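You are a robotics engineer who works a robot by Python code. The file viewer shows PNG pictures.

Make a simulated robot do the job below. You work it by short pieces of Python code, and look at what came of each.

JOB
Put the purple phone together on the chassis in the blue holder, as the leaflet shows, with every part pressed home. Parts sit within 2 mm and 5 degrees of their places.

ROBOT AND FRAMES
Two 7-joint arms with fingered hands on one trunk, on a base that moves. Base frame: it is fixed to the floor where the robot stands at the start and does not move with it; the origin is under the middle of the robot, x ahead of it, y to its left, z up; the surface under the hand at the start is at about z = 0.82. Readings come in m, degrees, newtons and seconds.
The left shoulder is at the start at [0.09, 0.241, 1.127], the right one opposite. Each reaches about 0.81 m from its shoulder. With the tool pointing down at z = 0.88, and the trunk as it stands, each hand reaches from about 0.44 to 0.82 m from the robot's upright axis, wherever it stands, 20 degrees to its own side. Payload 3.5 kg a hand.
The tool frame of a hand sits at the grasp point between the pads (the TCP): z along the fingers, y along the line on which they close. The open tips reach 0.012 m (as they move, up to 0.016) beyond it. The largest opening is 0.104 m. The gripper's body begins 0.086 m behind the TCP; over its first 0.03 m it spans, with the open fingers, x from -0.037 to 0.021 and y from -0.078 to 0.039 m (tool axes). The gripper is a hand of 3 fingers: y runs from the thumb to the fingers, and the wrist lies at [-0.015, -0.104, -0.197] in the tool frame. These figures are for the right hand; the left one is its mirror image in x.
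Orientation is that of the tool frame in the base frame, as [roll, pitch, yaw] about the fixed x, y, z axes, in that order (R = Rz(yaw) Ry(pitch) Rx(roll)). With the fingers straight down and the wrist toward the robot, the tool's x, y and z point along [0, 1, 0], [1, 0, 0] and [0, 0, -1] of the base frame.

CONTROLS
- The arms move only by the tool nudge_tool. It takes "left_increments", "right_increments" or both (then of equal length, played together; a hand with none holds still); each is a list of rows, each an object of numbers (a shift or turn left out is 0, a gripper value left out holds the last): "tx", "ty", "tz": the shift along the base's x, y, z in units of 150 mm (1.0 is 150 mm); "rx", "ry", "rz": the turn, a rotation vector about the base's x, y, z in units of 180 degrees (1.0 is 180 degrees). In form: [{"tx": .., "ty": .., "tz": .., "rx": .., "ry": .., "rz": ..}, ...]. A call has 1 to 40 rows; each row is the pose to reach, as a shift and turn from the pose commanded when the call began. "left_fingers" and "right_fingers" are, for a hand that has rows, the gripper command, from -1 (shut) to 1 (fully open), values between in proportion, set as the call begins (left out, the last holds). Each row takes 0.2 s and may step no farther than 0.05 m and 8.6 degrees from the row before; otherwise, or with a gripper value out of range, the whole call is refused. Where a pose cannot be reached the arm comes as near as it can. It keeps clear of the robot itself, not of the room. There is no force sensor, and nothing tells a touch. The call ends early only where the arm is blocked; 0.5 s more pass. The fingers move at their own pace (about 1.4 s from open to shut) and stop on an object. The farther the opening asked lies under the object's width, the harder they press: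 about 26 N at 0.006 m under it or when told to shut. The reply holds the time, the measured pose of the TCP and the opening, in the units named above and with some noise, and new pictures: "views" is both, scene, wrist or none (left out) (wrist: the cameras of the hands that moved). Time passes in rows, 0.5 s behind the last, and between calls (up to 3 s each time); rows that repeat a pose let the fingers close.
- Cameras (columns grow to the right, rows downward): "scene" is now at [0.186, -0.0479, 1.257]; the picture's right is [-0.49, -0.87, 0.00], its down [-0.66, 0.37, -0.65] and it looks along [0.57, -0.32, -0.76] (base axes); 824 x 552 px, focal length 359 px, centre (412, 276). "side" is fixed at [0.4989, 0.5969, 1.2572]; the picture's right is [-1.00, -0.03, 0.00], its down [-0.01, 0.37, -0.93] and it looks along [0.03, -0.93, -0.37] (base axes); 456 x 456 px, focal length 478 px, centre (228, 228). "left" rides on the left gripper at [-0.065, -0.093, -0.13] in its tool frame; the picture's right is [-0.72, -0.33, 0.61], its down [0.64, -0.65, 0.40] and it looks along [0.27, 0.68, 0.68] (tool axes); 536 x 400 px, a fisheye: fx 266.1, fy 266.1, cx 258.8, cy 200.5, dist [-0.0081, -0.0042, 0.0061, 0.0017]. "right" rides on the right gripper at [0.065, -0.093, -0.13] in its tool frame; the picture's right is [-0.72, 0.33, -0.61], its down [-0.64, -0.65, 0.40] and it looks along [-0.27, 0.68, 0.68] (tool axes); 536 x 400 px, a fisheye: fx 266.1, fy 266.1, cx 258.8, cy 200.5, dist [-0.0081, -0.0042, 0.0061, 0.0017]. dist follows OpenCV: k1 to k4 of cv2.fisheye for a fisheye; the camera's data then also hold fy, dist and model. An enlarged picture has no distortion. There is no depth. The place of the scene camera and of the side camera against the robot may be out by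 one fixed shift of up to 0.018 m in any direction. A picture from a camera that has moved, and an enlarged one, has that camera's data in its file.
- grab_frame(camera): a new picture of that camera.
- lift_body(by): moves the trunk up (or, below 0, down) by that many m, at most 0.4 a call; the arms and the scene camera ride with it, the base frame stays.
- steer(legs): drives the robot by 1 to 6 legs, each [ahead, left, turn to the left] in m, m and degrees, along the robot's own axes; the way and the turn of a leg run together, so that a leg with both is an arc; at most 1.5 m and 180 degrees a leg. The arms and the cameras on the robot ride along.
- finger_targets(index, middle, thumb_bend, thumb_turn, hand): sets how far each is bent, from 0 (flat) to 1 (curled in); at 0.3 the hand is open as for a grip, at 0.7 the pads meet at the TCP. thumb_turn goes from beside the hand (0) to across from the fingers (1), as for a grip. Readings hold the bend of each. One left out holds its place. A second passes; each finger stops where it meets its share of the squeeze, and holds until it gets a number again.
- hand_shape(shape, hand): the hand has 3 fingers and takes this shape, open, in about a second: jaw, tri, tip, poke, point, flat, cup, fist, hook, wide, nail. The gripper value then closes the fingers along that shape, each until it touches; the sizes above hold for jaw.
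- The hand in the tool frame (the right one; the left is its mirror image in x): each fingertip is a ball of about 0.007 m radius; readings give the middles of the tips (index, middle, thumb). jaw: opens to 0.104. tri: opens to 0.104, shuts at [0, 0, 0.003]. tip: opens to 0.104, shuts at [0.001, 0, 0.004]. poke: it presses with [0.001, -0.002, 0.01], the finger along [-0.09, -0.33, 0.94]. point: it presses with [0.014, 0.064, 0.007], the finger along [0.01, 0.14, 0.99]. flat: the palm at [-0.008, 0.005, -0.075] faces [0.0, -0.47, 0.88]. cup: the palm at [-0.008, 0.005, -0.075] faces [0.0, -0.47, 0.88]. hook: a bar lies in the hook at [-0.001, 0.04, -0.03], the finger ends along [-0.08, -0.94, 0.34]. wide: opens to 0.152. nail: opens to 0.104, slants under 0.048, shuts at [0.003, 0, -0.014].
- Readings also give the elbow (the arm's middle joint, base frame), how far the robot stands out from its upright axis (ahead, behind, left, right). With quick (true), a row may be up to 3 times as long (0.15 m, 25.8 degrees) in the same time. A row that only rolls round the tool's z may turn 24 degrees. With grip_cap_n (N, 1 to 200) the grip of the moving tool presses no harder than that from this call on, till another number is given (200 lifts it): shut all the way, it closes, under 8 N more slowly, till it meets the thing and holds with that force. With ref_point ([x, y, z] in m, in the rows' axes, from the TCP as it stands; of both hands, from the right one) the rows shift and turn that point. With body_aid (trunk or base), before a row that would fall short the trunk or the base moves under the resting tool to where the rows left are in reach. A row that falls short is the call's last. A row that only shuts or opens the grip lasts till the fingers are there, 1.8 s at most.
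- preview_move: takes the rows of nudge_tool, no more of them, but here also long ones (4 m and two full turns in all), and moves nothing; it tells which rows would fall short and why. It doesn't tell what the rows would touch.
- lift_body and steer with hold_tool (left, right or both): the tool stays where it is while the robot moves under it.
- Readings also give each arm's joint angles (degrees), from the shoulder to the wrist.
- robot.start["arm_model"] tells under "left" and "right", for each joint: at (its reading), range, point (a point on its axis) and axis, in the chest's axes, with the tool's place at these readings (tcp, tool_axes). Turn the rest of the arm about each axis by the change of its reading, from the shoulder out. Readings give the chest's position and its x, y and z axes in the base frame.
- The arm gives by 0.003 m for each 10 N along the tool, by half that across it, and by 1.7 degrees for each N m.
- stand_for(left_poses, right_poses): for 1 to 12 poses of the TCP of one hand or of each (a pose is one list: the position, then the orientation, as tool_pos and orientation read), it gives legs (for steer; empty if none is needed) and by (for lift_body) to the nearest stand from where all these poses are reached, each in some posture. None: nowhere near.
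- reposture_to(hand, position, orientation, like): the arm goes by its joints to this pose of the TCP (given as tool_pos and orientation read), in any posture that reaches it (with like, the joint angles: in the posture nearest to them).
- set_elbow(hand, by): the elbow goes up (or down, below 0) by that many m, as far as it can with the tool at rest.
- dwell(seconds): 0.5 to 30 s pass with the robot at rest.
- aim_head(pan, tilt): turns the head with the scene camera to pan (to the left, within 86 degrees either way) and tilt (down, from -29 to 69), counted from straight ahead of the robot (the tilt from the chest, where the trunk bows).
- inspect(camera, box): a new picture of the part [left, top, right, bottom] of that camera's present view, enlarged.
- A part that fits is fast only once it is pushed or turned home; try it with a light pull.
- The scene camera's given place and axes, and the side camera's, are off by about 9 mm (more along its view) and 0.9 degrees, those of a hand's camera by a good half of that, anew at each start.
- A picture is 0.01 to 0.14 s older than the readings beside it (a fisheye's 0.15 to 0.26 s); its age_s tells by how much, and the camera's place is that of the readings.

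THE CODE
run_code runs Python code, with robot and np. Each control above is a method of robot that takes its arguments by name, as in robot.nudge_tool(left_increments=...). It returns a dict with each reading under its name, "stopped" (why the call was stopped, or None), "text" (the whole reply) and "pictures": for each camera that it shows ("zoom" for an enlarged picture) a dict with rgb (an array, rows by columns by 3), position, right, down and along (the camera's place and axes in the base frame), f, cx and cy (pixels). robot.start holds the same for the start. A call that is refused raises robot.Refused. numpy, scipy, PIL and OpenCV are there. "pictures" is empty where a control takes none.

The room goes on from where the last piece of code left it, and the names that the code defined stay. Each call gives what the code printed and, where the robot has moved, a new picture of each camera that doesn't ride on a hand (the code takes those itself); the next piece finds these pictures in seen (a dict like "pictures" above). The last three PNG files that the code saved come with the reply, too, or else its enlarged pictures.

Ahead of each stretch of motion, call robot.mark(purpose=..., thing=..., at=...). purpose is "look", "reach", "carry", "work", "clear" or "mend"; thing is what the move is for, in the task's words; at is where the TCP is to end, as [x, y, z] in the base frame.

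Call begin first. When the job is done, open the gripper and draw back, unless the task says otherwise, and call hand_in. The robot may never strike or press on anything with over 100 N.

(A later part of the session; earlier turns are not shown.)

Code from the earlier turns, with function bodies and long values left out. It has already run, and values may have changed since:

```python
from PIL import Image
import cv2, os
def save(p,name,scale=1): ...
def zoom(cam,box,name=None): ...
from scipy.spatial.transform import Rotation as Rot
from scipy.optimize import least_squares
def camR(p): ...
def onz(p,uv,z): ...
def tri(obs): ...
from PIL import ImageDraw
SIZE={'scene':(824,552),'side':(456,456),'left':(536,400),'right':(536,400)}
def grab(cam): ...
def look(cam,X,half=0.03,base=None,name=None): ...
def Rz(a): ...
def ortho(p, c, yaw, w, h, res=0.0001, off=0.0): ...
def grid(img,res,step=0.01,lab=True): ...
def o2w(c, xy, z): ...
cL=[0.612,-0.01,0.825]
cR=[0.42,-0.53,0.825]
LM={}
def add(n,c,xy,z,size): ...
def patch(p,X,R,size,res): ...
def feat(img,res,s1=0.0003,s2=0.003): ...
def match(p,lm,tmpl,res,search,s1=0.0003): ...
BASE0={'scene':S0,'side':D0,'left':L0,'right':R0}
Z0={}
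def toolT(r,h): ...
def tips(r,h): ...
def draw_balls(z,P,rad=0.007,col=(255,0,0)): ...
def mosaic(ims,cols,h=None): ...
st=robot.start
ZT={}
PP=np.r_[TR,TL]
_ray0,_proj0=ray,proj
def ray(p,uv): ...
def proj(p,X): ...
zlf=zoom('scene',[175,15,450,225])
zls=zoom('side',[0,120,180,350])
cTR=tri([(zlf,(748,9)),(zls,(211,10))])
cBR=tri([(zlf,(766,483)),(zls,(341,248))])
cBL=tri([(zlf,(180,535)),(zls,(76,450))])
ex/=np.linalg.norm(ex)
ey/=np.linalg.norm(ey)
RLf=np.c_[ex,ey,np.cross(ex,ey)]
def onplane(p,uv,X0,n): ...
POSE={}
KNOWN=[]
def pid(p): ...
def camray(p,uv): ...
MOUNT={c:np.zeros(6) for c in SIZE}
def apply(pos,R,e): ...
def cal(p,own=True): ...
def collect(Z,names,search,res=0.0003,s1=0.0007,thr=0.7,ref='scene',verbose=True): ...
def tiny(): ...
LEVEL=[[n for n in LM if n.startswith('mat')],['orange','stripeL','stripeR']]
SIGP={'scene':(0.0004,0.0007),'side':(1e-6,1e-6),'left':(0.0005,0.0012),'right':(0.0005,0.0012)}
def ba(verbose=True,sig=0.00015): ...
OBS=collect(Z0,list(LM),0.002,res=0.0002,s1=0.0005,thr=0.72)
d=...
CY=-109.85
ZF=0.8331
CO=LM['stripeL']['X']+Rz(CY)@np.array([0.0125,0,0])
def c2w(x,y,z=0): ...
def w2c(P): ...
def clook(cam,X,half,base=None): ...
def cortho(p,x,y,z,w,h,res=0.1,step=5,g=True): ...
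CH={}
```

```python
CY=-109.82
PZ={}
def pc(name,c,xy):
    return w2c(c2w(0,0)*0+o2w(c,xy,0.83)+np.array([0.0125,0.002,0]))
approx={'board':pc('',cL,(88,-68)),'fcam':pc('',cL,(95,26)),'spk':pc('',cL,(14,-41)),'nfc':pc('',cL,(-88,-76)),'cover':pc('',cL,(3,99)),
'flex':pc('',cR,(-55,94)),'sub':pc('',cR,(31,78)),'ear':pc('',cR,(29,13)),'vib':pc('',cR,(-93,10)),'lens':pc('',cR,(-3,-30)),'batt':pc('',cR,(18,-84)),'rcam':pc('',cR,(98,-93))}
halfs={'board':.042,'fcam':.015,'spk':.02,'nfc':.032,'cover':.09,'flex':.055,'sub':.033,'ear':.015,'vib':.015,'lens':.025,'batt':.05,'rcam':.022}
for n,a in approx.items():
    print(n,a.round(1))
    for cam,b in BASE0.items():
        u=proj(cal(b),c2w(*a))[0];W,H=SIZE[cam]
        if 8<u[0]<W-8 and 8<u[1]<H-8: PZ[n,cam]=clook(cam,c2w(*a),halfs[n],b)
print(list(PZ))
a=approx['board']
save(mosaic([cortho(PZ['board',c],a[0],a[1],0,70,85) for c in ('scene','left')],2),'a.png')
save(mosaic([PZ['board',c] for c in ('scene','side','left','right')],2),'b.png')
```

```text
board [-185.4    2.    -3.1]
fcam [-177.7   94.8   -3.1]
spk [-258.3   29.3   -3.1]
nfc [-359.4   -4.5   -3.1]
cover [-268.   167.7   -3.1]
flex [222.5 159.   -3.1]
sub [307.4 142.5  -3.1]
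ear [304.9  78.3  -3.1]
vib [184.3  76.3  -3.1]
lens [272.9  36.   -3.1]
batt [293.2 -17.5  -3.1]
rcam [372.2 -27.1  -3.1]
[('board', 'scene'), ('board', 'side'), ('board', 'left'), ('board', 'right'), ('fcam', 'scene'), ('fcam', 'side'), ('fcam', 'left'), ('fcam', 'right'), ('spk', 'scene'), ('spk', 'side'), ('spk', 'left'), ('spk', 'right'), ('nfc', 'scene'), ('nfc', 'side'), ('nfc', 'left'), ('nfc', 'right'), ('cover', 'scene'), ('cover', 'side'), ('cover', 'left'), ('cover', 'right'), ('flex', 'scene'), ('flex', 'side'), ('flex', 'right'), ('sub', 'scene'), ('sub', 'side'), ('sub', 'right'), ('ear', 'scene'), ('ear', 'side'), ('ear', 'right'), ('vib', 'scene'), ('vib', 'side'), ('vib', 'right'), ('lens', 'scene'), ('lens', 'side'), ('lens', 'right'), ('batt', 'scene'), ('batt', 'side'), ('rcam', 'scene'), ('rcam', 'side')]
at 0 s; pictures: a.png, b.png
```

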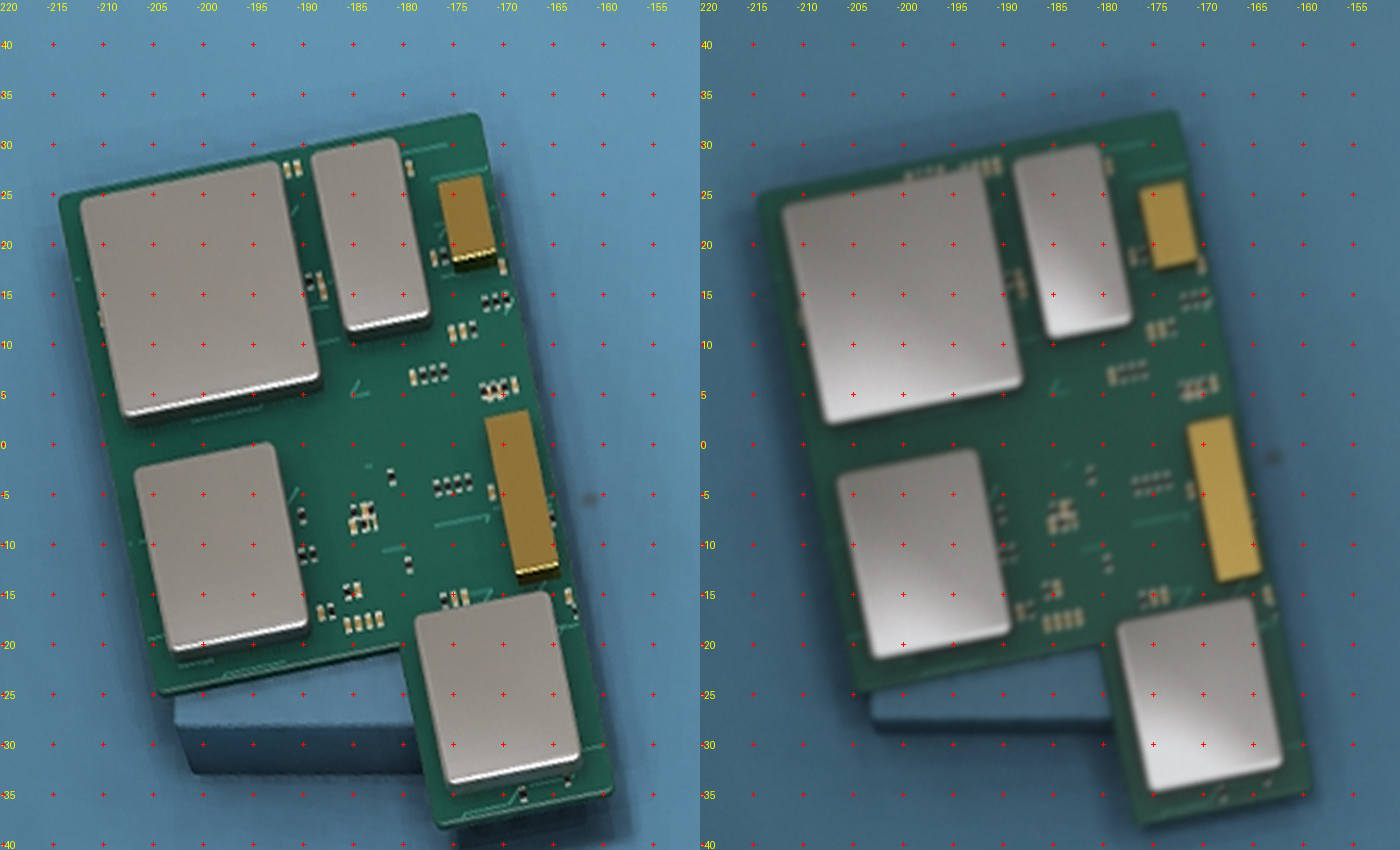

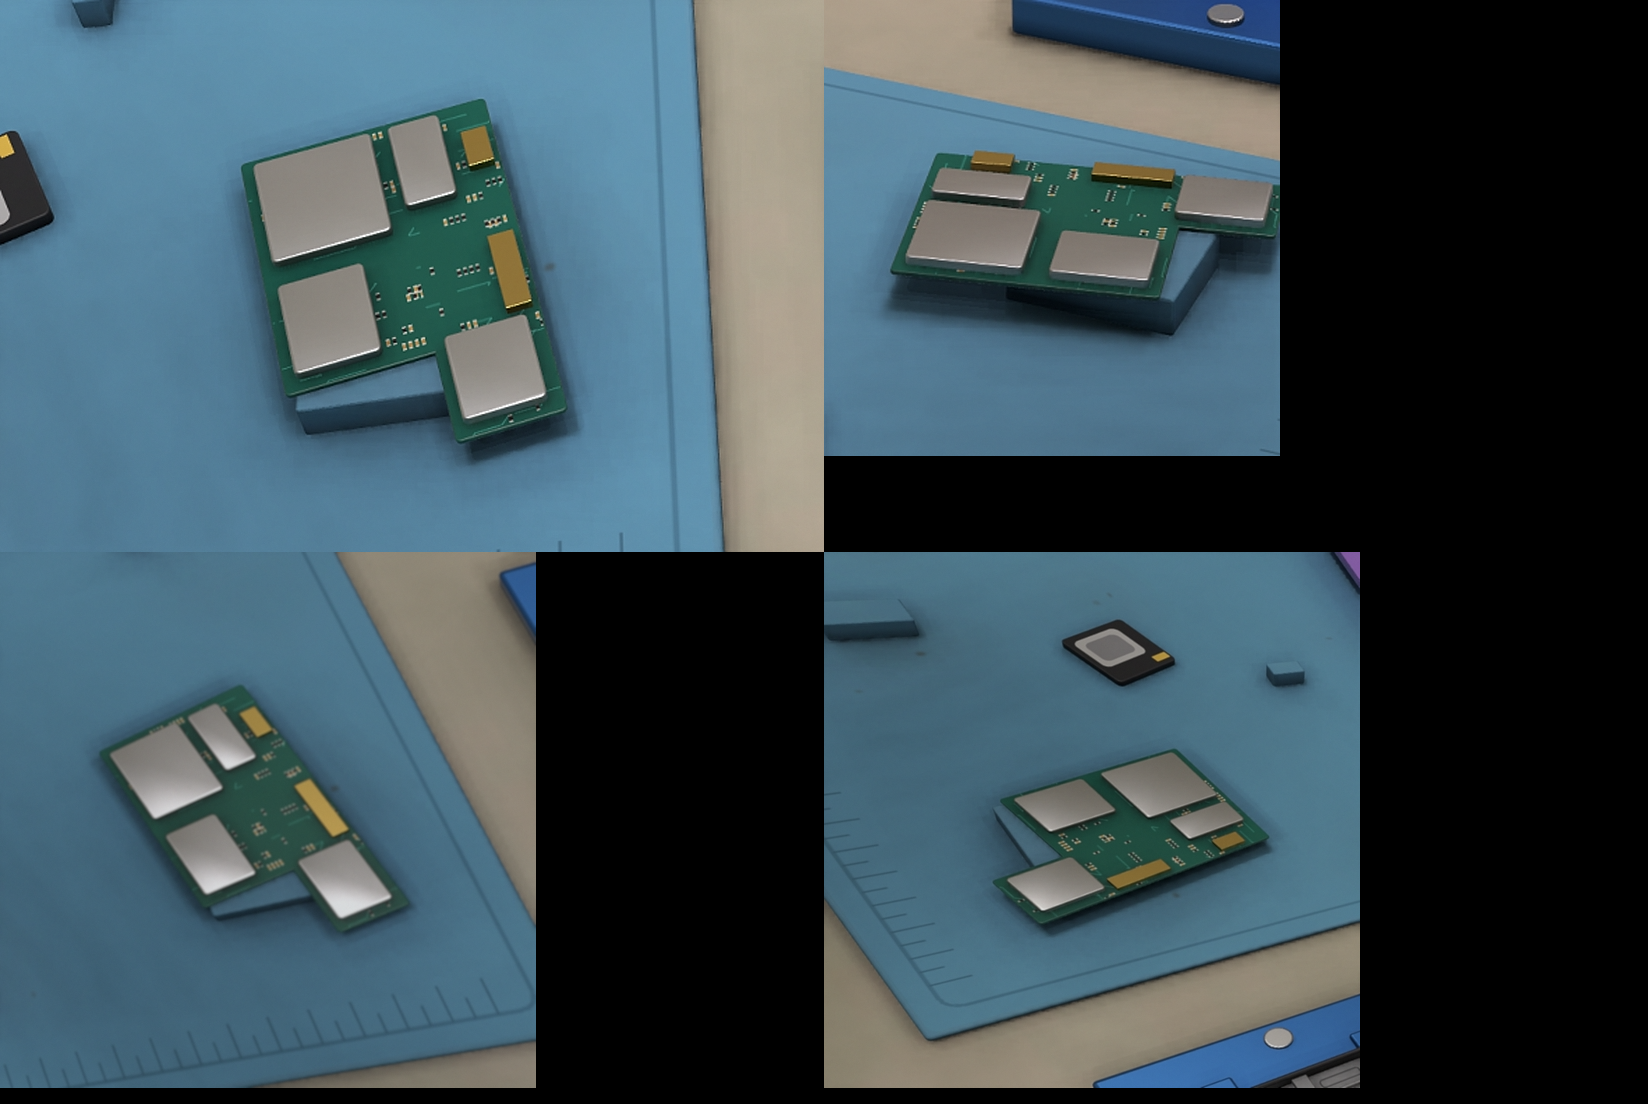

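```python
def sweep(n,xy,size,cams,zr=(-12,8)):
    ref=PZ[n,'scene']; d=c2w(xy[0],xy[1],-3.1)-ref['position']; out={}
    for c in cams:
        if (n,c) not in PZ: continue
        best=[]
        for z in np.arange(zr[0],zr[1],0.1):
            X=ref['position']+d*((ZF+z/1000-ref['position'][2])/d[2])
            a=feat(patch(ref,X,Rz(CY),size/1000,0.0002),0.0002,0.0004,0.002);b=feat(patch(PZ[n,c],X,Rz(CY),size/1000,0.0002),0.0002,0.0004,0.002)
            a=a-a.mean();b=b-b.mean();best.append(((a*b).sum()/np.sqrt((a*a).sum()*(b*b).sum()),z))
        s,z=max(best); out[c]=(round(float(z),1),round(float(s),2))
    return out
for n,size in (('fcam',7),('spk',13),('nfc',26),('flex',12),('sub',14),('ear',7),('vib',7),('lens',13),('batt',40),('rcam',12)):
    print(n,sweep(n,approx[n],size,('side','left','right')))
print('cover',sweep('cover',approx['cover']+[52,0,0],20,('side','left','right')), sweep('cover',approx['cover']+[-64,-25,0],13,('side','left','right')))
save(mosaic([PZ[n,c] for n in ('fcam','spk','nfc') for c in ('scene','side','left','right')],4,300),'a.png')
save(mosaic([PZ[n,c] for n in ('flex','sub','ear') for c in ('scene','side','right')],3,360),'b.png')
save(mosaic([PZ[k] for k in [('vib','scene'),('vib','side'),('lens','scene'),('lens','side'),('lens','right'),('batt','scene'),('batt','side'),('rcam','scene'),('rcam','side')]],3,360),'c.png')
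```

```text
fcam {'side': (1.3, 0.87), 'left': (1.3, 0.95), 'right': (0.8, 0.69)}
spk {'side': (-6.3, 0.98), 'left': (-6.3, 0.99), 'right': (-6.2, 0.97)}
nfc {'side': (0.6, 0.99), 'left': (0.8, 0.96), 'right': (0.7, 0.93)}
flex {'side': (-7.3, 0.88), 'right': (-11.2, 0.18)}
sub {'side': (-7.5, 0.65), 'right': (-8.0, 0.94)}
ear {'side': (-6.5, 0.91), 'right': (-6.4, 0.99)}
vib {'side': (1.9, 0.85), 'right': (-3.8, 0.18)}
lens {'side': (-7.2, 0.94), 'right': (-7.1, 0.99)}
batt {'side': (3.2, 0.95)}
rcam {'side': (-4.4, 0.85)}
cover {'side': (2.3, 0.91), 'left': (2.2, 0.94), 'right': (2.3, 0.96)} {'side': (2.4, 0.99), 'left': (2.8, 0.94), 'right': (2.7, 0.96)}
at 0 s; pictures: a.png, b.png, c.png
```

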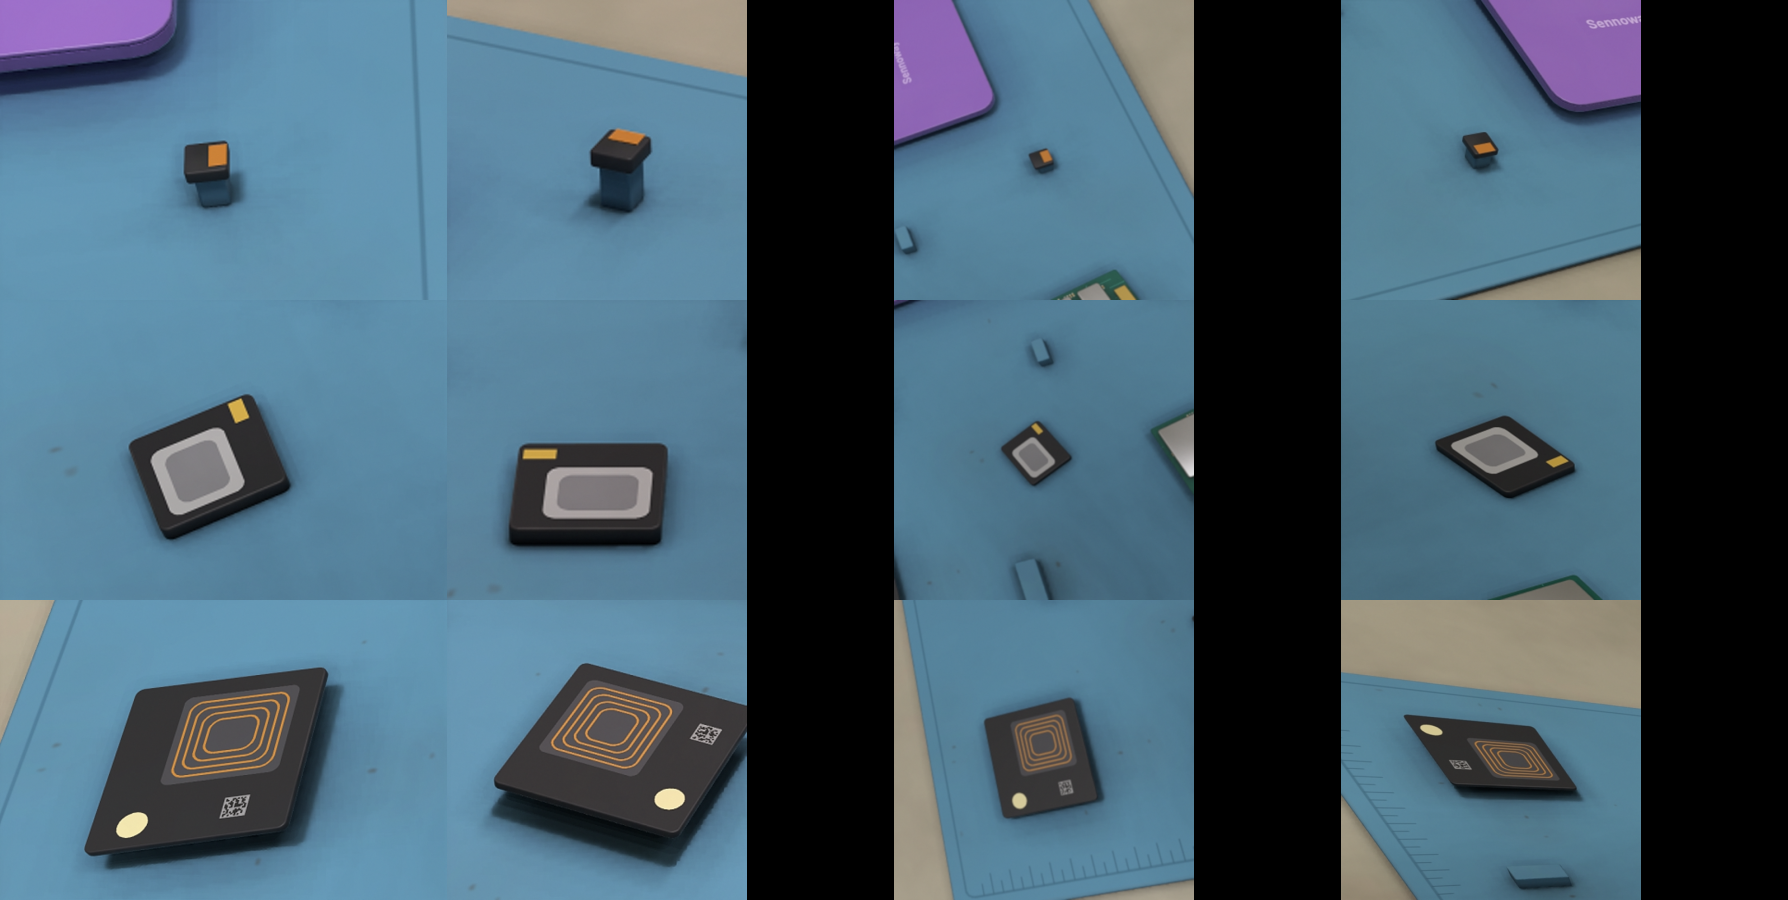

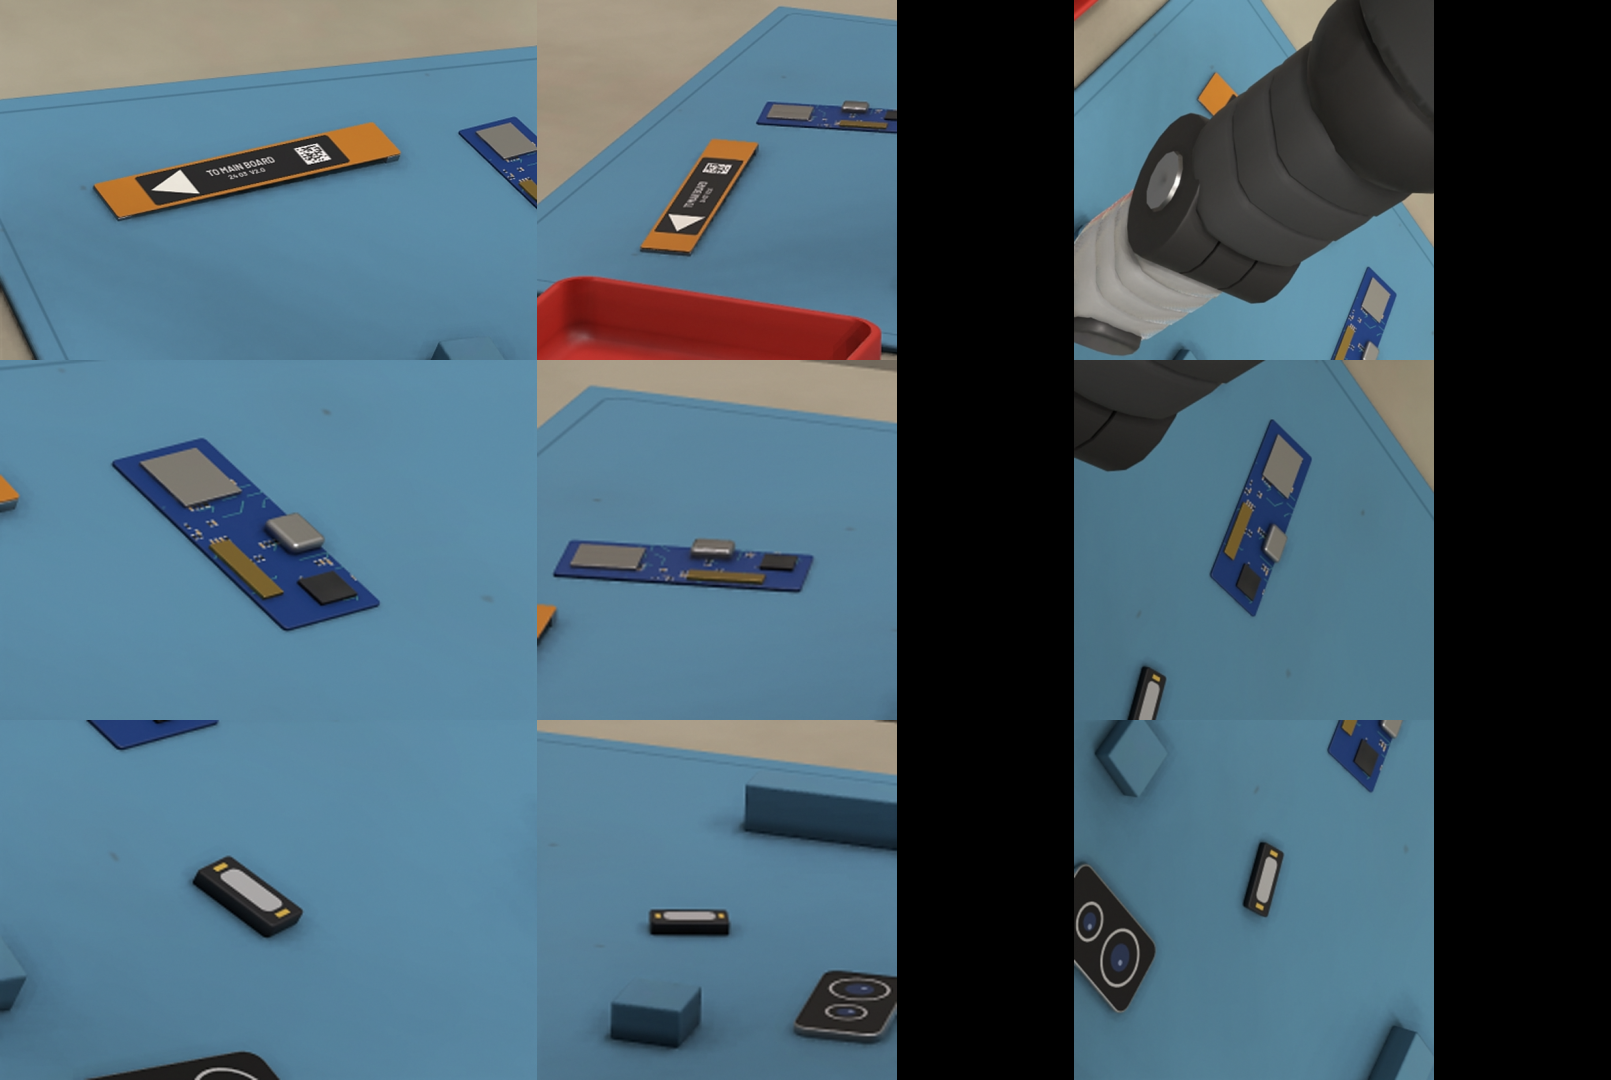

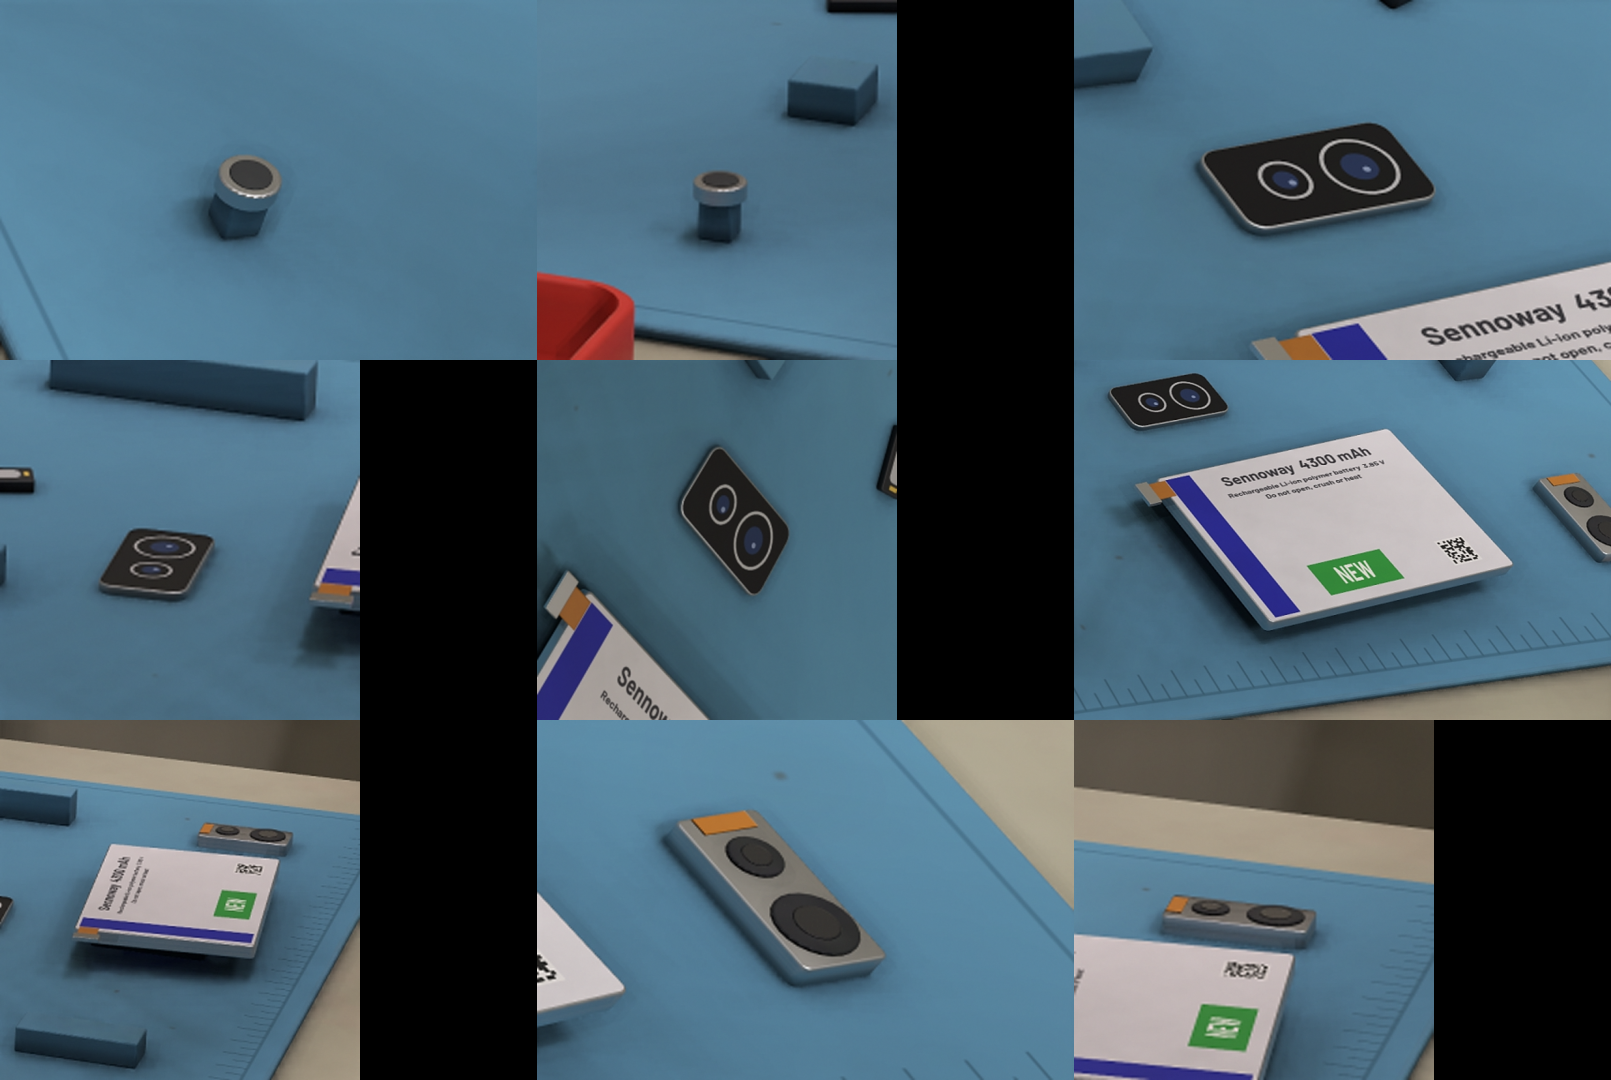

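```python
AM=robot.start['arm_model']
def fk_chest(h,q,jac=False):
    m=AM[h]; R=np.eye(3); t=np.zeros(3); ax=[];pt=[]
    for i in range(7):
        a=np.array(m['axis'][i]);a=a/np.linalg.norm(a);p=np.array(m['point'][i])
        ax.append(R@a);pt.append(R@p+t)
        Ri=Rot.from_rotvec(a*np.radians(q[i]-m['at'][i])).as_matrix()
        t=R@(p-Ri@p)+t; R=R@Ri
    P=R@np.array(m['tcp'])+t; RR=R@np.array(m['tool_axes']).T
    if jac:
        J=np.array([np.r_[np.cross(a,P-p),a] for a,p in zip(ax,pt)]).T
        return P,RR,J,pt
    return P,RR
def Rtool(psi_c):  # fingers down, tool y heading psi_c in the chassis frame
    return Rot.from_euler('xyz',[180,0,psi_c+CY+90],degrees=True).as_matrix()
CHP=np.array(st['chest position']);CHR=np.array(st['chest axes']).T
def chest_at(bx,by,bh,dz=0):
    return np.array([bx,by,dz])+Rz(bh)@CHP, Rz(bh)@CHR
def ik(h,P,R,chest,q0,iters=150):
    cp,cR=chest; Pd=cR.T@(P-cp); Rd=cR.T@R; q=np.array(q0,float); rg=np.array(AM[h]['range']); mid=rg.mean(1); hw=(rg[:,1]-rg[:,0])/2
    for k in range(iters):
        p,r,J,pt=fk_chest(h,q,True); e=np.r_[Pd-p,Rot.from_matrix(Rd@r.T).as_rotvec()*0.3]; J=J.copy();J[3:]*=0.3
        Ji=J.T@np.linalg.inv(J@J.T+1e-4*np.eye(6)); u=(q-mid)/hw
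        dq=Ji@e+(np.eye(7)-Ji@J)@(-0.4*u**5)*(k<iters-20)
        dq=dq*min(1,0.25/np.abs(dq).max()); q=np.clip(q+np.degrees(dq),rg[:,0],rg[:,1])
    return q,np.linalg.norm(e),np.minimum(q-rg[:,0],rg[:,1]-q),cR@pt[3]+cp
tasks=[('left','board',(-186,0,4),11),('left','board>',(-49,0,6),0),('left','fcam',(-178,94,3),90),('left','fcam>',(-76,-9,8),90),('left','fcamX',(-178,94,3),0),
('left','spk',(-258,30,0),-69),('left','spk>',(68,20,8),90),('left','spkB',(-258,30,0),21),('left','spkB>',(68,20,8),180),('left','nfc',(-358,-7,3),0),('left','nfcY',(-358,-7,3),90),('left','cover',(-268,162,3),90),('left','cover>',(0,0,10),90),
('right','ear',(305,78,0),107),('right','earX',(305,78,0),197),('right','ear>',(-76,8,8),90),('right','earX>',(-76,8,8),180),('right','rcam',(372,-27,0),180),('right','rcam>',(-63,-26,8),90),('right','vib',(180,72,3),180),('right','vib>',(65,-29,8),180),
('right','sub',(310,145,0),190),('right','batt',(290,-22,3),96),('right','batt>',(15,0,8),90),('right','flex',(222,160,0),99),('right','lens',(275,38,0),94),('right','lens>',(-60,-25,12),270),('right','lensB',(275,38,0),4),('right','lensB>',(-60,-25,12),180),('right','lensC',(275,38,0),274)]
print(w2c([0,0,0]))
for (sx,sy,hd) in [(None,None,0),(0,-520,CY+90),(0,-570,CY+90)]:
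    b=np.zeros(3) if sx is None else c2w(sx,sy); ch=chest_at(b[0],b[1],hd); print('stand',sx,sy,hd)
    for h,n,p,psi in tasks:
        q,e,mg,el=ik(h,c2w(*p),Rtool(psi),ch,AM['right']['at'] if h=='right' else AM['right']['at'],80)
        print('  %-8s err %.1f minmargin %.0f (j%d)'%(n,e*1000,mg.min(),mg.argmin()+1),q.round(0))
save(zoom('scene',[600,250,824,552]),'a.png')
```

```text
[ -69.6353 -515.8178 -833.1   ]
stand None None 0
  board    err 0.0 minmargin 30 (j2) [ 79.   7. -71.  66.  90. -69. -48.]
  board>   err 0.0 minmargin 5 (j2) [ 83. -18. -76.  42.  95. -68. -58.]
  fcam     err 0.0 minmargin 18 (j2) [ 83.  -5. -81.  62.  41. -66.  51.]
  fcam>    err 0.0 minmargin 14 (j2) [ 85.  -9. -90.  83.  38. -80.  76.]
  fcamX    err 46.2 minmargin 5 (j2) [ 86. -18. -54.  16.  82. -79. -84.]
  spk      err 63.8 minmargin 2 (j6) [  90.  -16.  -70.   16.   83. -113. -144.]
  spk>     err 200.1 minmargin 0 (j2) [ 82. -23. -89.  47.  36. -75.  70.]
  spkB     err 0.0 minmargin 34 (j2) [ 78.  11. -66.  61.  88. -69. -49.]
  spkB>    err 493.2 minmargin 0 (j2) [ 93. -23. -74.   2.  35. -99. 126.]
  nfc      err 0.0 minmargin 30 (j6) [ 82.  18. -67.  52. 101. -85. -81.]
  nfcY     err 0.0 minmargin 43 (j4) [ 74.  33. -71. 101.  42. -70.  46.]
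  cover    err 0.0 minmargin 10 (j2) [ 87. -13. -72.  24.  53. -50.  20.]
  cover>   err 21.4 minmargin 0 (j2) [ 83. -23. -89.  65.  36. -79.  73.]
  ear      err 0.0 minmargin 42 (j4) [-12.  59.  34. 102.  65. -65.  -4.]
  earX     err 0.0 minmargin 16 (j6) [  65.   69.  -52.   47.  113.  -99. -112.]
  ear>     err 0.0 minmargin 21 (j4) [ 88.  42. -94. 123.  39. -93. 103.]
  earX>    err 0.0 minmargin 38 (j4) [ 63.  50. -56. 106.  83. -64. -26.]
  rcam     err 0.0 minmargin 20 (j6) [-23.  69.  41.  75. 109. -95. -97.]
  rcam>    err 0.0 minmargin 13 (j4) [ 89.  43. -97. 131.  38. -97. 109.]
  vib      err 0.0 minmargin 37 (j6) [ 39.  69. -25.  83. 106. -78. -72.]
  vib>     err 0.0 minmargin 26 (j4) [ 26.  72. -22. 118.  95. -64. -42.]
  sub      err 23.0 minmargin 8 (j4) [  83.   50.  -34.   10.   77. -105. -122.]
  batt     err 0.0 minmargin 16 (j4) [-24.  40.  49. 128.  52. -77.   9.]
  batt>    err 0.0 minmargin 9 (j4) [ 74.  61. -80. 135.  34. -91.  93.]
  flex     err 0.0 minmargin 50 (j4) [ 32.  71. -23.  94.  57. -56.  26.]
  lens     err 0.0 minmargin 25 (j4) [-18.  52.  37. 119.  49. -71.  20.]
  lens>    err 0.0 minmargin 17 (j6) [  91.   33.  -90.   80.  116.  -98. -112.]
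  lensB    err 0.0 minmargin 9 (j6) [  77.   78.  -81.  110.   56. -106.  138.]
  lensB>   err 0.0 minmargin 29 (j4) [ 59.  56. -54. 115.  82. -64. -21.]
  lensC    err 0.0 minmargin 5 (j6) [  93.   65.  -98.   67.  104. -110. -162.]
stand 0 -520 -19.819999999999993
  board    err 0.0 minmargin 46 (j6) [ 66.  47. -57.  94.  92. -69. -44.]
  board>   err 0.0 minmargin 46 (j6) [ 74.  28. -66.  86.  89. -69. -41.]
  fcam     err 0.0 minmargin 42 (j6) [ 75.  37. -70.  96.  39. -73.  57.]
  fcam>    err 0.0 minmargin 29 (j4) [ 86.  30. -90. 115.  38. -86.  87.]
  fcamX    err 0.0 minmargin 34 (j6) [ 79.  26. -59.  51.  97. -81. -73.]
  spk      err 0.0 minmargin 4 (j6) [  91.   20.  -89.   33.  108. -111. -144.]
  spk>     err 0.0 minmargin 25 (j2) [ 88.   2. -92.  87.  40. -85.  88.]
  spkB     err 0.0 minmargin 45 (j6) [ 63.  50. -50.  86.  92. -70. -47.]
  spkB>    err 208.9 minmargin 0 (j2) [  90.  -23.  -87.    2.   51. -105.  128.]
  nfc      err 0.0 minmargin 31 (j6) [ 67.  58. -55.  73. 108. -84. -82.]
  nfcY     err 0.0 minmargin 28 (j4) [ 40.  70. -37. 116.  48. -63.  42.]
  cover    err 0.0 minmargin 50 (j6) [ 72.  36. -56.  74.  44. -65.  32.]
  cover>   err 0.0 minmargin 29 (j6) [ 90.  15. -94. 103.  40. -86.  91.]
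  ear      err 0.0 minmargin 50 (j4) [ 59.  53. -48.  94.  57. -61.  16.]
  earX     err 0.8 minmargin 9 (j4) [  88.   21.  -58.   11.   94. -101. -117.]
  ear>     err 0.0 minmargin 24 (j2) [ 89.   1. -93.  88.  41. -86.  90.]
  earX>    err 0.0 minmargin 30 (j2) [ 79.   7. -71.  70.  84. -65. -36.]
  rcam     err 0.0 minmargin 31 (j6) [ 63.  62. -52.  77. 109. -84. -83.]
  rcam>    err 0.0 minmargin 26 (j2) [ 91.   3. -97.  98.  42. -89.  98.]
  vib      err 0.0 minmargin 36 (j6) [ 77.  31. -60.  62.  98. -79. -68.]
  vib>     err 0.0 minmargin 47 (j6) [ 72.  33. -67.  96.  88. -68. -37.]
  sub      err 49.2 minmargin 17 (j6) [  85.   23.  -43.   23.   81.  -98. -105.]
  batt     err 0.0 minmargin 21 (j4) [ 49.  66. -48. 123.  43. -67.  47.]
  batt>    err 0.0 minmargin 29 (j6) [ 89.  18. -93. 105.  40. -86.  90.]
  flex     err 0.0 minmargin 52 (j6) [ 72.  32. -58.  74.  46. -63.  26.]
  lens     err 0.0 minmargin 34 (j4) [ 60.  56. -57. 110.  43. -68.  46.]
  lens>    err 51.5 minmargin 4 (j6) [  90.  -18.  -80.   23.   99. -111. -133.]
  lensB    err 0.0 minmargin 13 (j6) [ 100.   31. -107.   87.   68. -102.  143.]
  lensB>   err 0.0 minmargin 36 (j2) [ 78.  13. -72.  83.  82. -65. -28.]
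  lensC    err 32.6 minmargin 0 (j4) [  92.    1.    2.    2.   -6. -115.  172.]
stand 0 -570 -19.819999999999993
  board    err 0.0 minmargin 43 (j6) [ 71.  39. -57.  78.  93. -72. -51.]
  board>   err 0.0 minmargin 43 (j6) [ 77.  20. -64.  69.  91. -72. -51.]
  fcam     err 0.0 minmargin 46 (j6) [ 75.  30. -66.  80.  40. -69.  48.]
  fcam>    err 0.0 minmargin 34 (j6) [ 84.  27. -85. 103.  38. -81.  78.]
  fcamX    err 15.7 minmargin 14 (j4) [ 86.   9. -43.  16.  80. -86. -90.]
  spk      err 33.8 minmargin 0 (j6) [  90.   14.  -70.   22.   87. -115. -149.]
  spk>     err 0.0 minmargin 22 (j2) [ 86.  -1. -86.  73.  38. -80.  77.]
  spkB     err 0.0 minmargin 42 (j6) [ 70.  42. -52.  69.  92. -73. -54.]
  spkB>    err 160.8 minmargin 0 (j2) [  90.  -23.  -71.    6.   34. -108.  131.]
  nfc      err 0.0 minmargin 26 (j6) [ 76.  47. -58.  53. 106. -89. -89.]
  nfcY     err 0.0 minmargin 40 (j4) [ 52.  62. -45. 104.  49. -64.  36.]
  cover    err 0.0 minmargin 48 (j2) [ 77.  25. -52.  51.  44. -60.  20.]
  cover>   err 0.0 minmargin 33 (j6) [ 87.  13. -88.  91.  39. -82.  81.]
  ear      err 0.0 minmargin 54 (j6) [ 65.  44. -49.  79.  58. -61.   7.]
  earX     err 45.0 minmargin 0 (j4) [  92.   16.  -46.    2.   77. -100. -121.]
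  ear>     err 0.0 minmargin 21 (j2) [ 86.  -2. -87.  75.  38. -81.  80.]
  earX>    err 0.0 minmargin 22 (j2) [ 82.  -1. -68.  48.  89. -67. -50.]
  rcam     err 0.0 minmargin 27 (j6) [ 73.  52. -57.  59. 107. -88. -88.]
  rcam>    err 0.0 minmargin 26 (j2) [ 88.   3. -91.  86.  40. -85.  87.]
  vib      err 0.0 minmargin 26 (j4) [ 84.  15. -53.  28.  91. -85. -84.]
  vib>     err 0.0 minmargin 44 (j6) [ 75.  27. -65.  80.  91. -71. -46.]
  sub      err 96.9 minmargin 14 (j4) [  88.   20.  -41.   16.   74.  -97. -108.]
  batt     err 0.0 minmargin 33 (j4) [ 57.  59. -53. 111.  46. -66.  42.]
  batt>    err 0.0 minmargin 33 (j6) [ 86.  16. -87.  93.  39. -82.  80.]
  flex     err 0.0 minmargin 45 (j2) [ 77.  22. -54.  51.  48. -58.  14.]
  lens     err 0.0 minmargin 48 (j4) [ 65.  49. -57.  96.  45. -66.  39.]
  lens>    err 84.8 minmargin 3 (j6) [  91.  -17.  -70.   16.   87. -112. -139.]
  lensB    err 0.0 minmargin 15 (j6) [  97.   25. -103.   69.   64. -100.  132.]
  lensB>   err 0.0 minmargin 30 (j2) [ 80.   7. -70.  66.  86. -67. -40.]
  lensC    err 65.8 minmargin 0 (j4) [  92.    1.  -21.    2.   16. -109.  171.]
at 0 s; pictures: a.png
```

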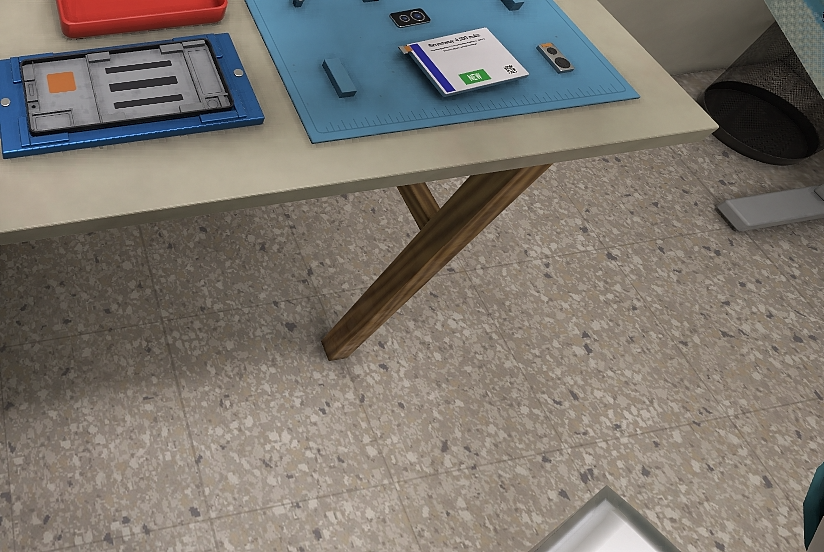

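```python
T2=[('left','board',(-186,0,4),11),('left','spkA',(-258,30,0),-69),('left','spkA>',(68,20,8),90),('left','spkC',(-258,30,0),201),('left','spkC>',(68,20,8),0),('left','nfc',(-358,-7,3),0),('left','cover>',(0,0,10),90),
('right','earX',(305,78,0),197),('right','ear>',(-76,8,8),90),('right','earX>',(-76,8,8),180),('right','rcam',(372,-27,0),180),('right','sub',(310,145,0),190),('right','sub>',(68,5,8),180),('right','batt',(290,-22,3),96),('right','lensB',(275,38,0),4),('right','lensB>',(-60,-25,12),180)]
seeds={'spkC':[97,25,-103,69,64,-100,132],'lensB':[97,25,-103,69,64,-100,132]}
print(' '*18+' '.join('%7s'%t[1] for t in T2))
for (sx,sy,dh) in [(0,-480,0),(20,-480,0),(0,-460,0),(20,-460,0),(0,-470,-4),(20,-450,0),(0,-450,-3)]:
    b=c2w(sx,sy); ch=chest_at(b[0],b[1],CY+90+dh); row=[]
    for h,n,p,psi in T2:
        q,e,mg,el=ik(h,c2w(*p),Rtool(psi),ch,seeds.get(n,AM['right']['at']),70)
        row.append('%4.0f/j%d'%(mg.min(),mg.argmin()+1) if e<0.001 else '  E%4.0f'%(e*1000))
    print('%4d %5d %4d   '%(sx,sy,dh),' '.join(row))
def pose6(p,psi): return list(map(float,c2w(*p)))+[180.,0.,float((psi+CY+90+180)%360-180)]
r=robot.stand_for(left_poses=[pose6(p,psi) for h,n,p,psi in T2 if h=='left' and not n.startswith('spkC')],right_poses=[pose6(p,psi) for h,n,p,psi in T2 if h=='right'])
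print(r['text'])
tiny()
```

```text
board    spkA   spkA>    spkC   spkC>     nfc  cover>    earX    ear>   earX>    rcam     sub    sub>    batt   lensB  lensB>
   0  -480    0      39/j4   10/j6   26/j2    3/j7   34/j2   33/j6   25/j6   22/j6   24/j2   34/j2   33/j6   E  17   46/j4   13/j4   12/j6   39/j2
  20  -480    0      40/j4    9/j6   27/j6    5/j7   38/j2   31/j6   25/j6   24/j6   20/j2   31/j2   35/j6   E  12   47/j6   12/j4   12/j6   36/j2
   0  -460    0      34/j4   12/j6   25/j6   E   4   36/j2   34/j6   24/j6   24/j6   23/j2   36/j2   34/j6   16/j4   41/j4    8/j4   11/j6   41/j2
  20  -460    0      35/j4   11/j6   25/j6    1/j7   40/j2   32/j6   24/j6   26/j6   20/j2   32/j2   36/j6   20/j6   42/j4    7/j4   11/j6   37/j2
   0  -470   -4      33/j4   12/j6   25/j6   E   7   42/j2   34/j6   23/j6   22/j6   19/j2   29/j2   33/j6   E  21   47/j6   14/j4   12/j6   34/j2
  20  -450    0      32/j4   12/j6   24/j6   E   4   40/j2   33/j6   23/j6   27/j6   19/j2   33/j2   36/j6   22/j6   39/j4    5/j4   11/j6   38/j2
   0  -450   -3      29/j4   14/j6   24/j6   E  24   42/j2   35/j6   22/j6   24/j6   20/j2   32/j2   34/j6    9/j4   42/j4    9/j4   11/j6   37/j2
legs: [[0.15, -0.15, 0.0], [0.0, 0.0, -15.0]]
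by: 0.1
at 0 s; pictures: scene, side, t.png
```

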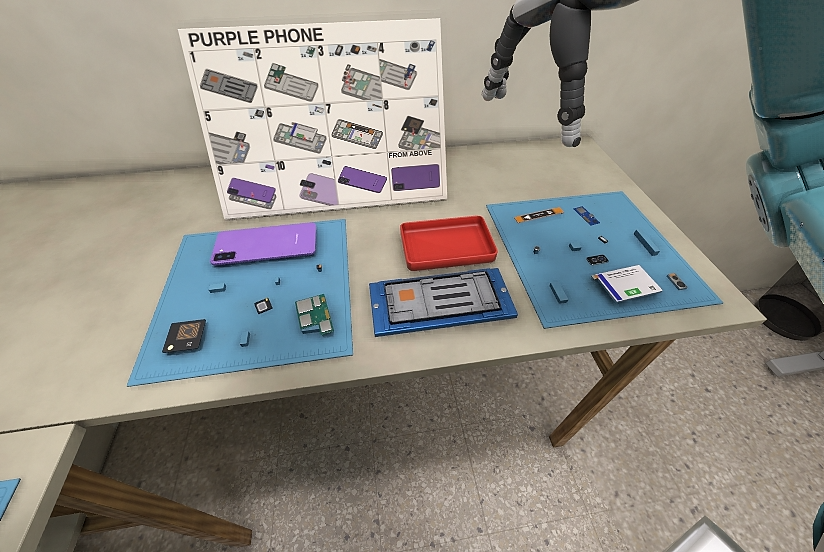

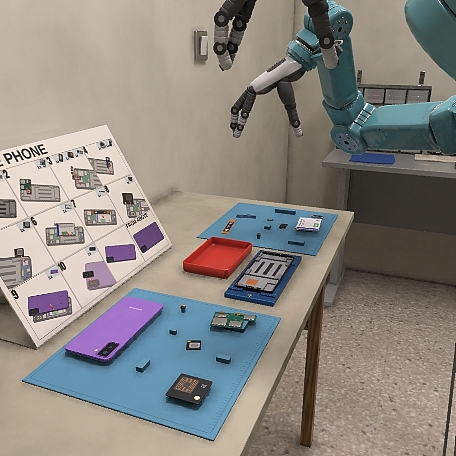

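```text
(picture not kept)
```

```python
def PT(x,y,z,th,rx=0,ry=0):  # part pose in chassis frame (mm, deg)
    return np.array([x,y,z,th,rx,ry],float)
def poseRt(P):
    R=Rz(CY)@Rz(P[3])@Rot.from_euler('xy',P[4:6],degrees=True).as_matrix(); return R,c2w(*P[:3])
def p2w(P,pts):
    R,t=poseRt(P); return np.atleast_2d(np.array(pts,float))/1000@R.T+t
def pview(p,P,w,h,res=0.1,z=0,c=(0,0)):
    nx=int(round(w/res))|1; ny=int(round(h/res))|1
    XX,YY=np.meshgrid((np.arange(nx)-(nx-1)/2)*res+c[0],-(np.arange(ny)-(ny-1)/2)*res+c[1])
    uv=proj(p,p2w(P,np.c_[XX.ravel(),YY.ravel(),np.full(XX.size,z)])).astype(np.float32)
    return cv2.remap(p['rgb'],uv[:,0].reshape(ny,nx),uv[:,1].reshape(ny,nx),cv2.INTER_CUBIC)
def pgrid(img,res,step=5,c=(0,0),poly=None):
    im=Image.fromarray(img.copy()); d=ImageDraw.Draw(im); H,W=img.shape[:2]; w=W*res;h=H*res;x,y=c
    xs=np.arange(np.ceil((x-w/2)/step)*step,x+w/2,step); ys=np.arange(np.ceil((y-h/2)/step)*step,y+h/2,step)
    for a in xs:
        u=(W-1)/2+(a-x)/res; d.text((u-6,1),'%g'%a,fill=(255,255,0))
        for b in ys:
            v=(H-1)/2-(b-y)/res; d.line([(u-2,v),(u+2,v)],fill=(255,0,0)); d.line([(u,v-2),(u,v+2)],fill=(255,0,0))
    for b in ys: d.text((1,(H-1)/2-(b-y)/res-5),'%g'%b,fill=(255,255,0))
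    if poly is not None:
        q=[((W-1)/2+(a-x)/res,(H-1)/2-(b-y)/res) for a,b in poly]; d.line(q+q[:1],fill=(0,255,0))
    return np.array(im)
def rect(w,l): return [(-w/2,-l/2),(w/2,-l/2),(w/2,l/2),(-w/2,l/2)]
def topxy(n,z):
    ref=PZ[n,'scene']; return w2c(onz(ref,proj(ref,c2w(*approx[n])),ZF+z/1000)[0])
PART={}
for n,z,th,w,l,t in [('fcam',1.4,0,7.5,7.5,2.5),('spk',-6.3,201,20,22,2.7),('nfc',0.6,0,46,46,1.5),('cover',2.3,0,162,73,3),('flex',-7.3,9,96,16,0.6),('sub',-8.1,10,21,52,1),('ear',-6.4,17,7,16,2.6),('vib',1.9,0,10,10,3),('lens',-7.1,184,33,17,2),('batt',3.2,6,80,55,4),('rcam',-5.0,90,30,14,4)]:
    a=topxy(n,z); PART[n]=dict(P=PT(a[0],a[1],z,th),w=w,l=l,t=t)
PART['board']=dict(P=PT(-186.7,-0.8,0,11.3),w=43,l=69.6,t=1)
def show(n,cams,res=0.1,m=8,step=5,Z=None):
    q=PART[n]; Z=Z or PZ
    return [pgrid(pview(Z[n,c],q['P'],q['w']+m,q['l']+m,res),res,step,poly=q.get('poly',rect(q['w'],q['l']))) for c in cams if (n,c) in Z]
save(mosaic(show('fcam',['scene','left'],0.04,8,2)+show('vib',['scene'],0.045,8,2)+show('ear',['scene','right'],0.06,8,2)+show('spk',['scene','left'],0.075)+show('rcam',['scene'],0.09),4),'a.png')
save(mosaic(show('lens',['scene','right'],0.08)+show('nfc',['scene','left'],0.11)+show('sub',['scene','right'],0.11),3),'b.png')
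save(mosaic(show('flex',['scene'],0.1)+show('batt',['scene'],0.12)+show('cover',['left'],0.17),1),'c.png')
for n in PART: print(n,PART[n]['P'])
```

```text
fcam [-176.7886   90.5054    1.4       0.        0.        0.    ]
spk [-259.4982   31.849    -6.3     201.        0.        0.    ]
nfc [-357.0858   -7.1655    0.6       0.        0.        0.    ]
cover [-265.7974  161.6323    2.3       0.        0.        0.    ]
flex [225.6586 163.6755  -7.3      9.       0.       0.    ]
sub [312.1201 147.8432  -8.1     10.       0.       0.    ]
ear [307.9794  81.2958  -6.4     17.       0.       0.    ]
vib [180.9931  71.7235   1.9      0.       0.       0.    ]
lens [276.3519  39.3079  -7.1    184.       0.       0.    ]
batt [287.463 -21.908   3.2     6.      0.      0.   ]
rcam [374.2864 -25.8034  -5.      90.       0.       0.    ]
board [-186.7   -0.8    0.    11.3    0.     0. ]
at 0 s; pictures: a.png, b.png, c.png
```

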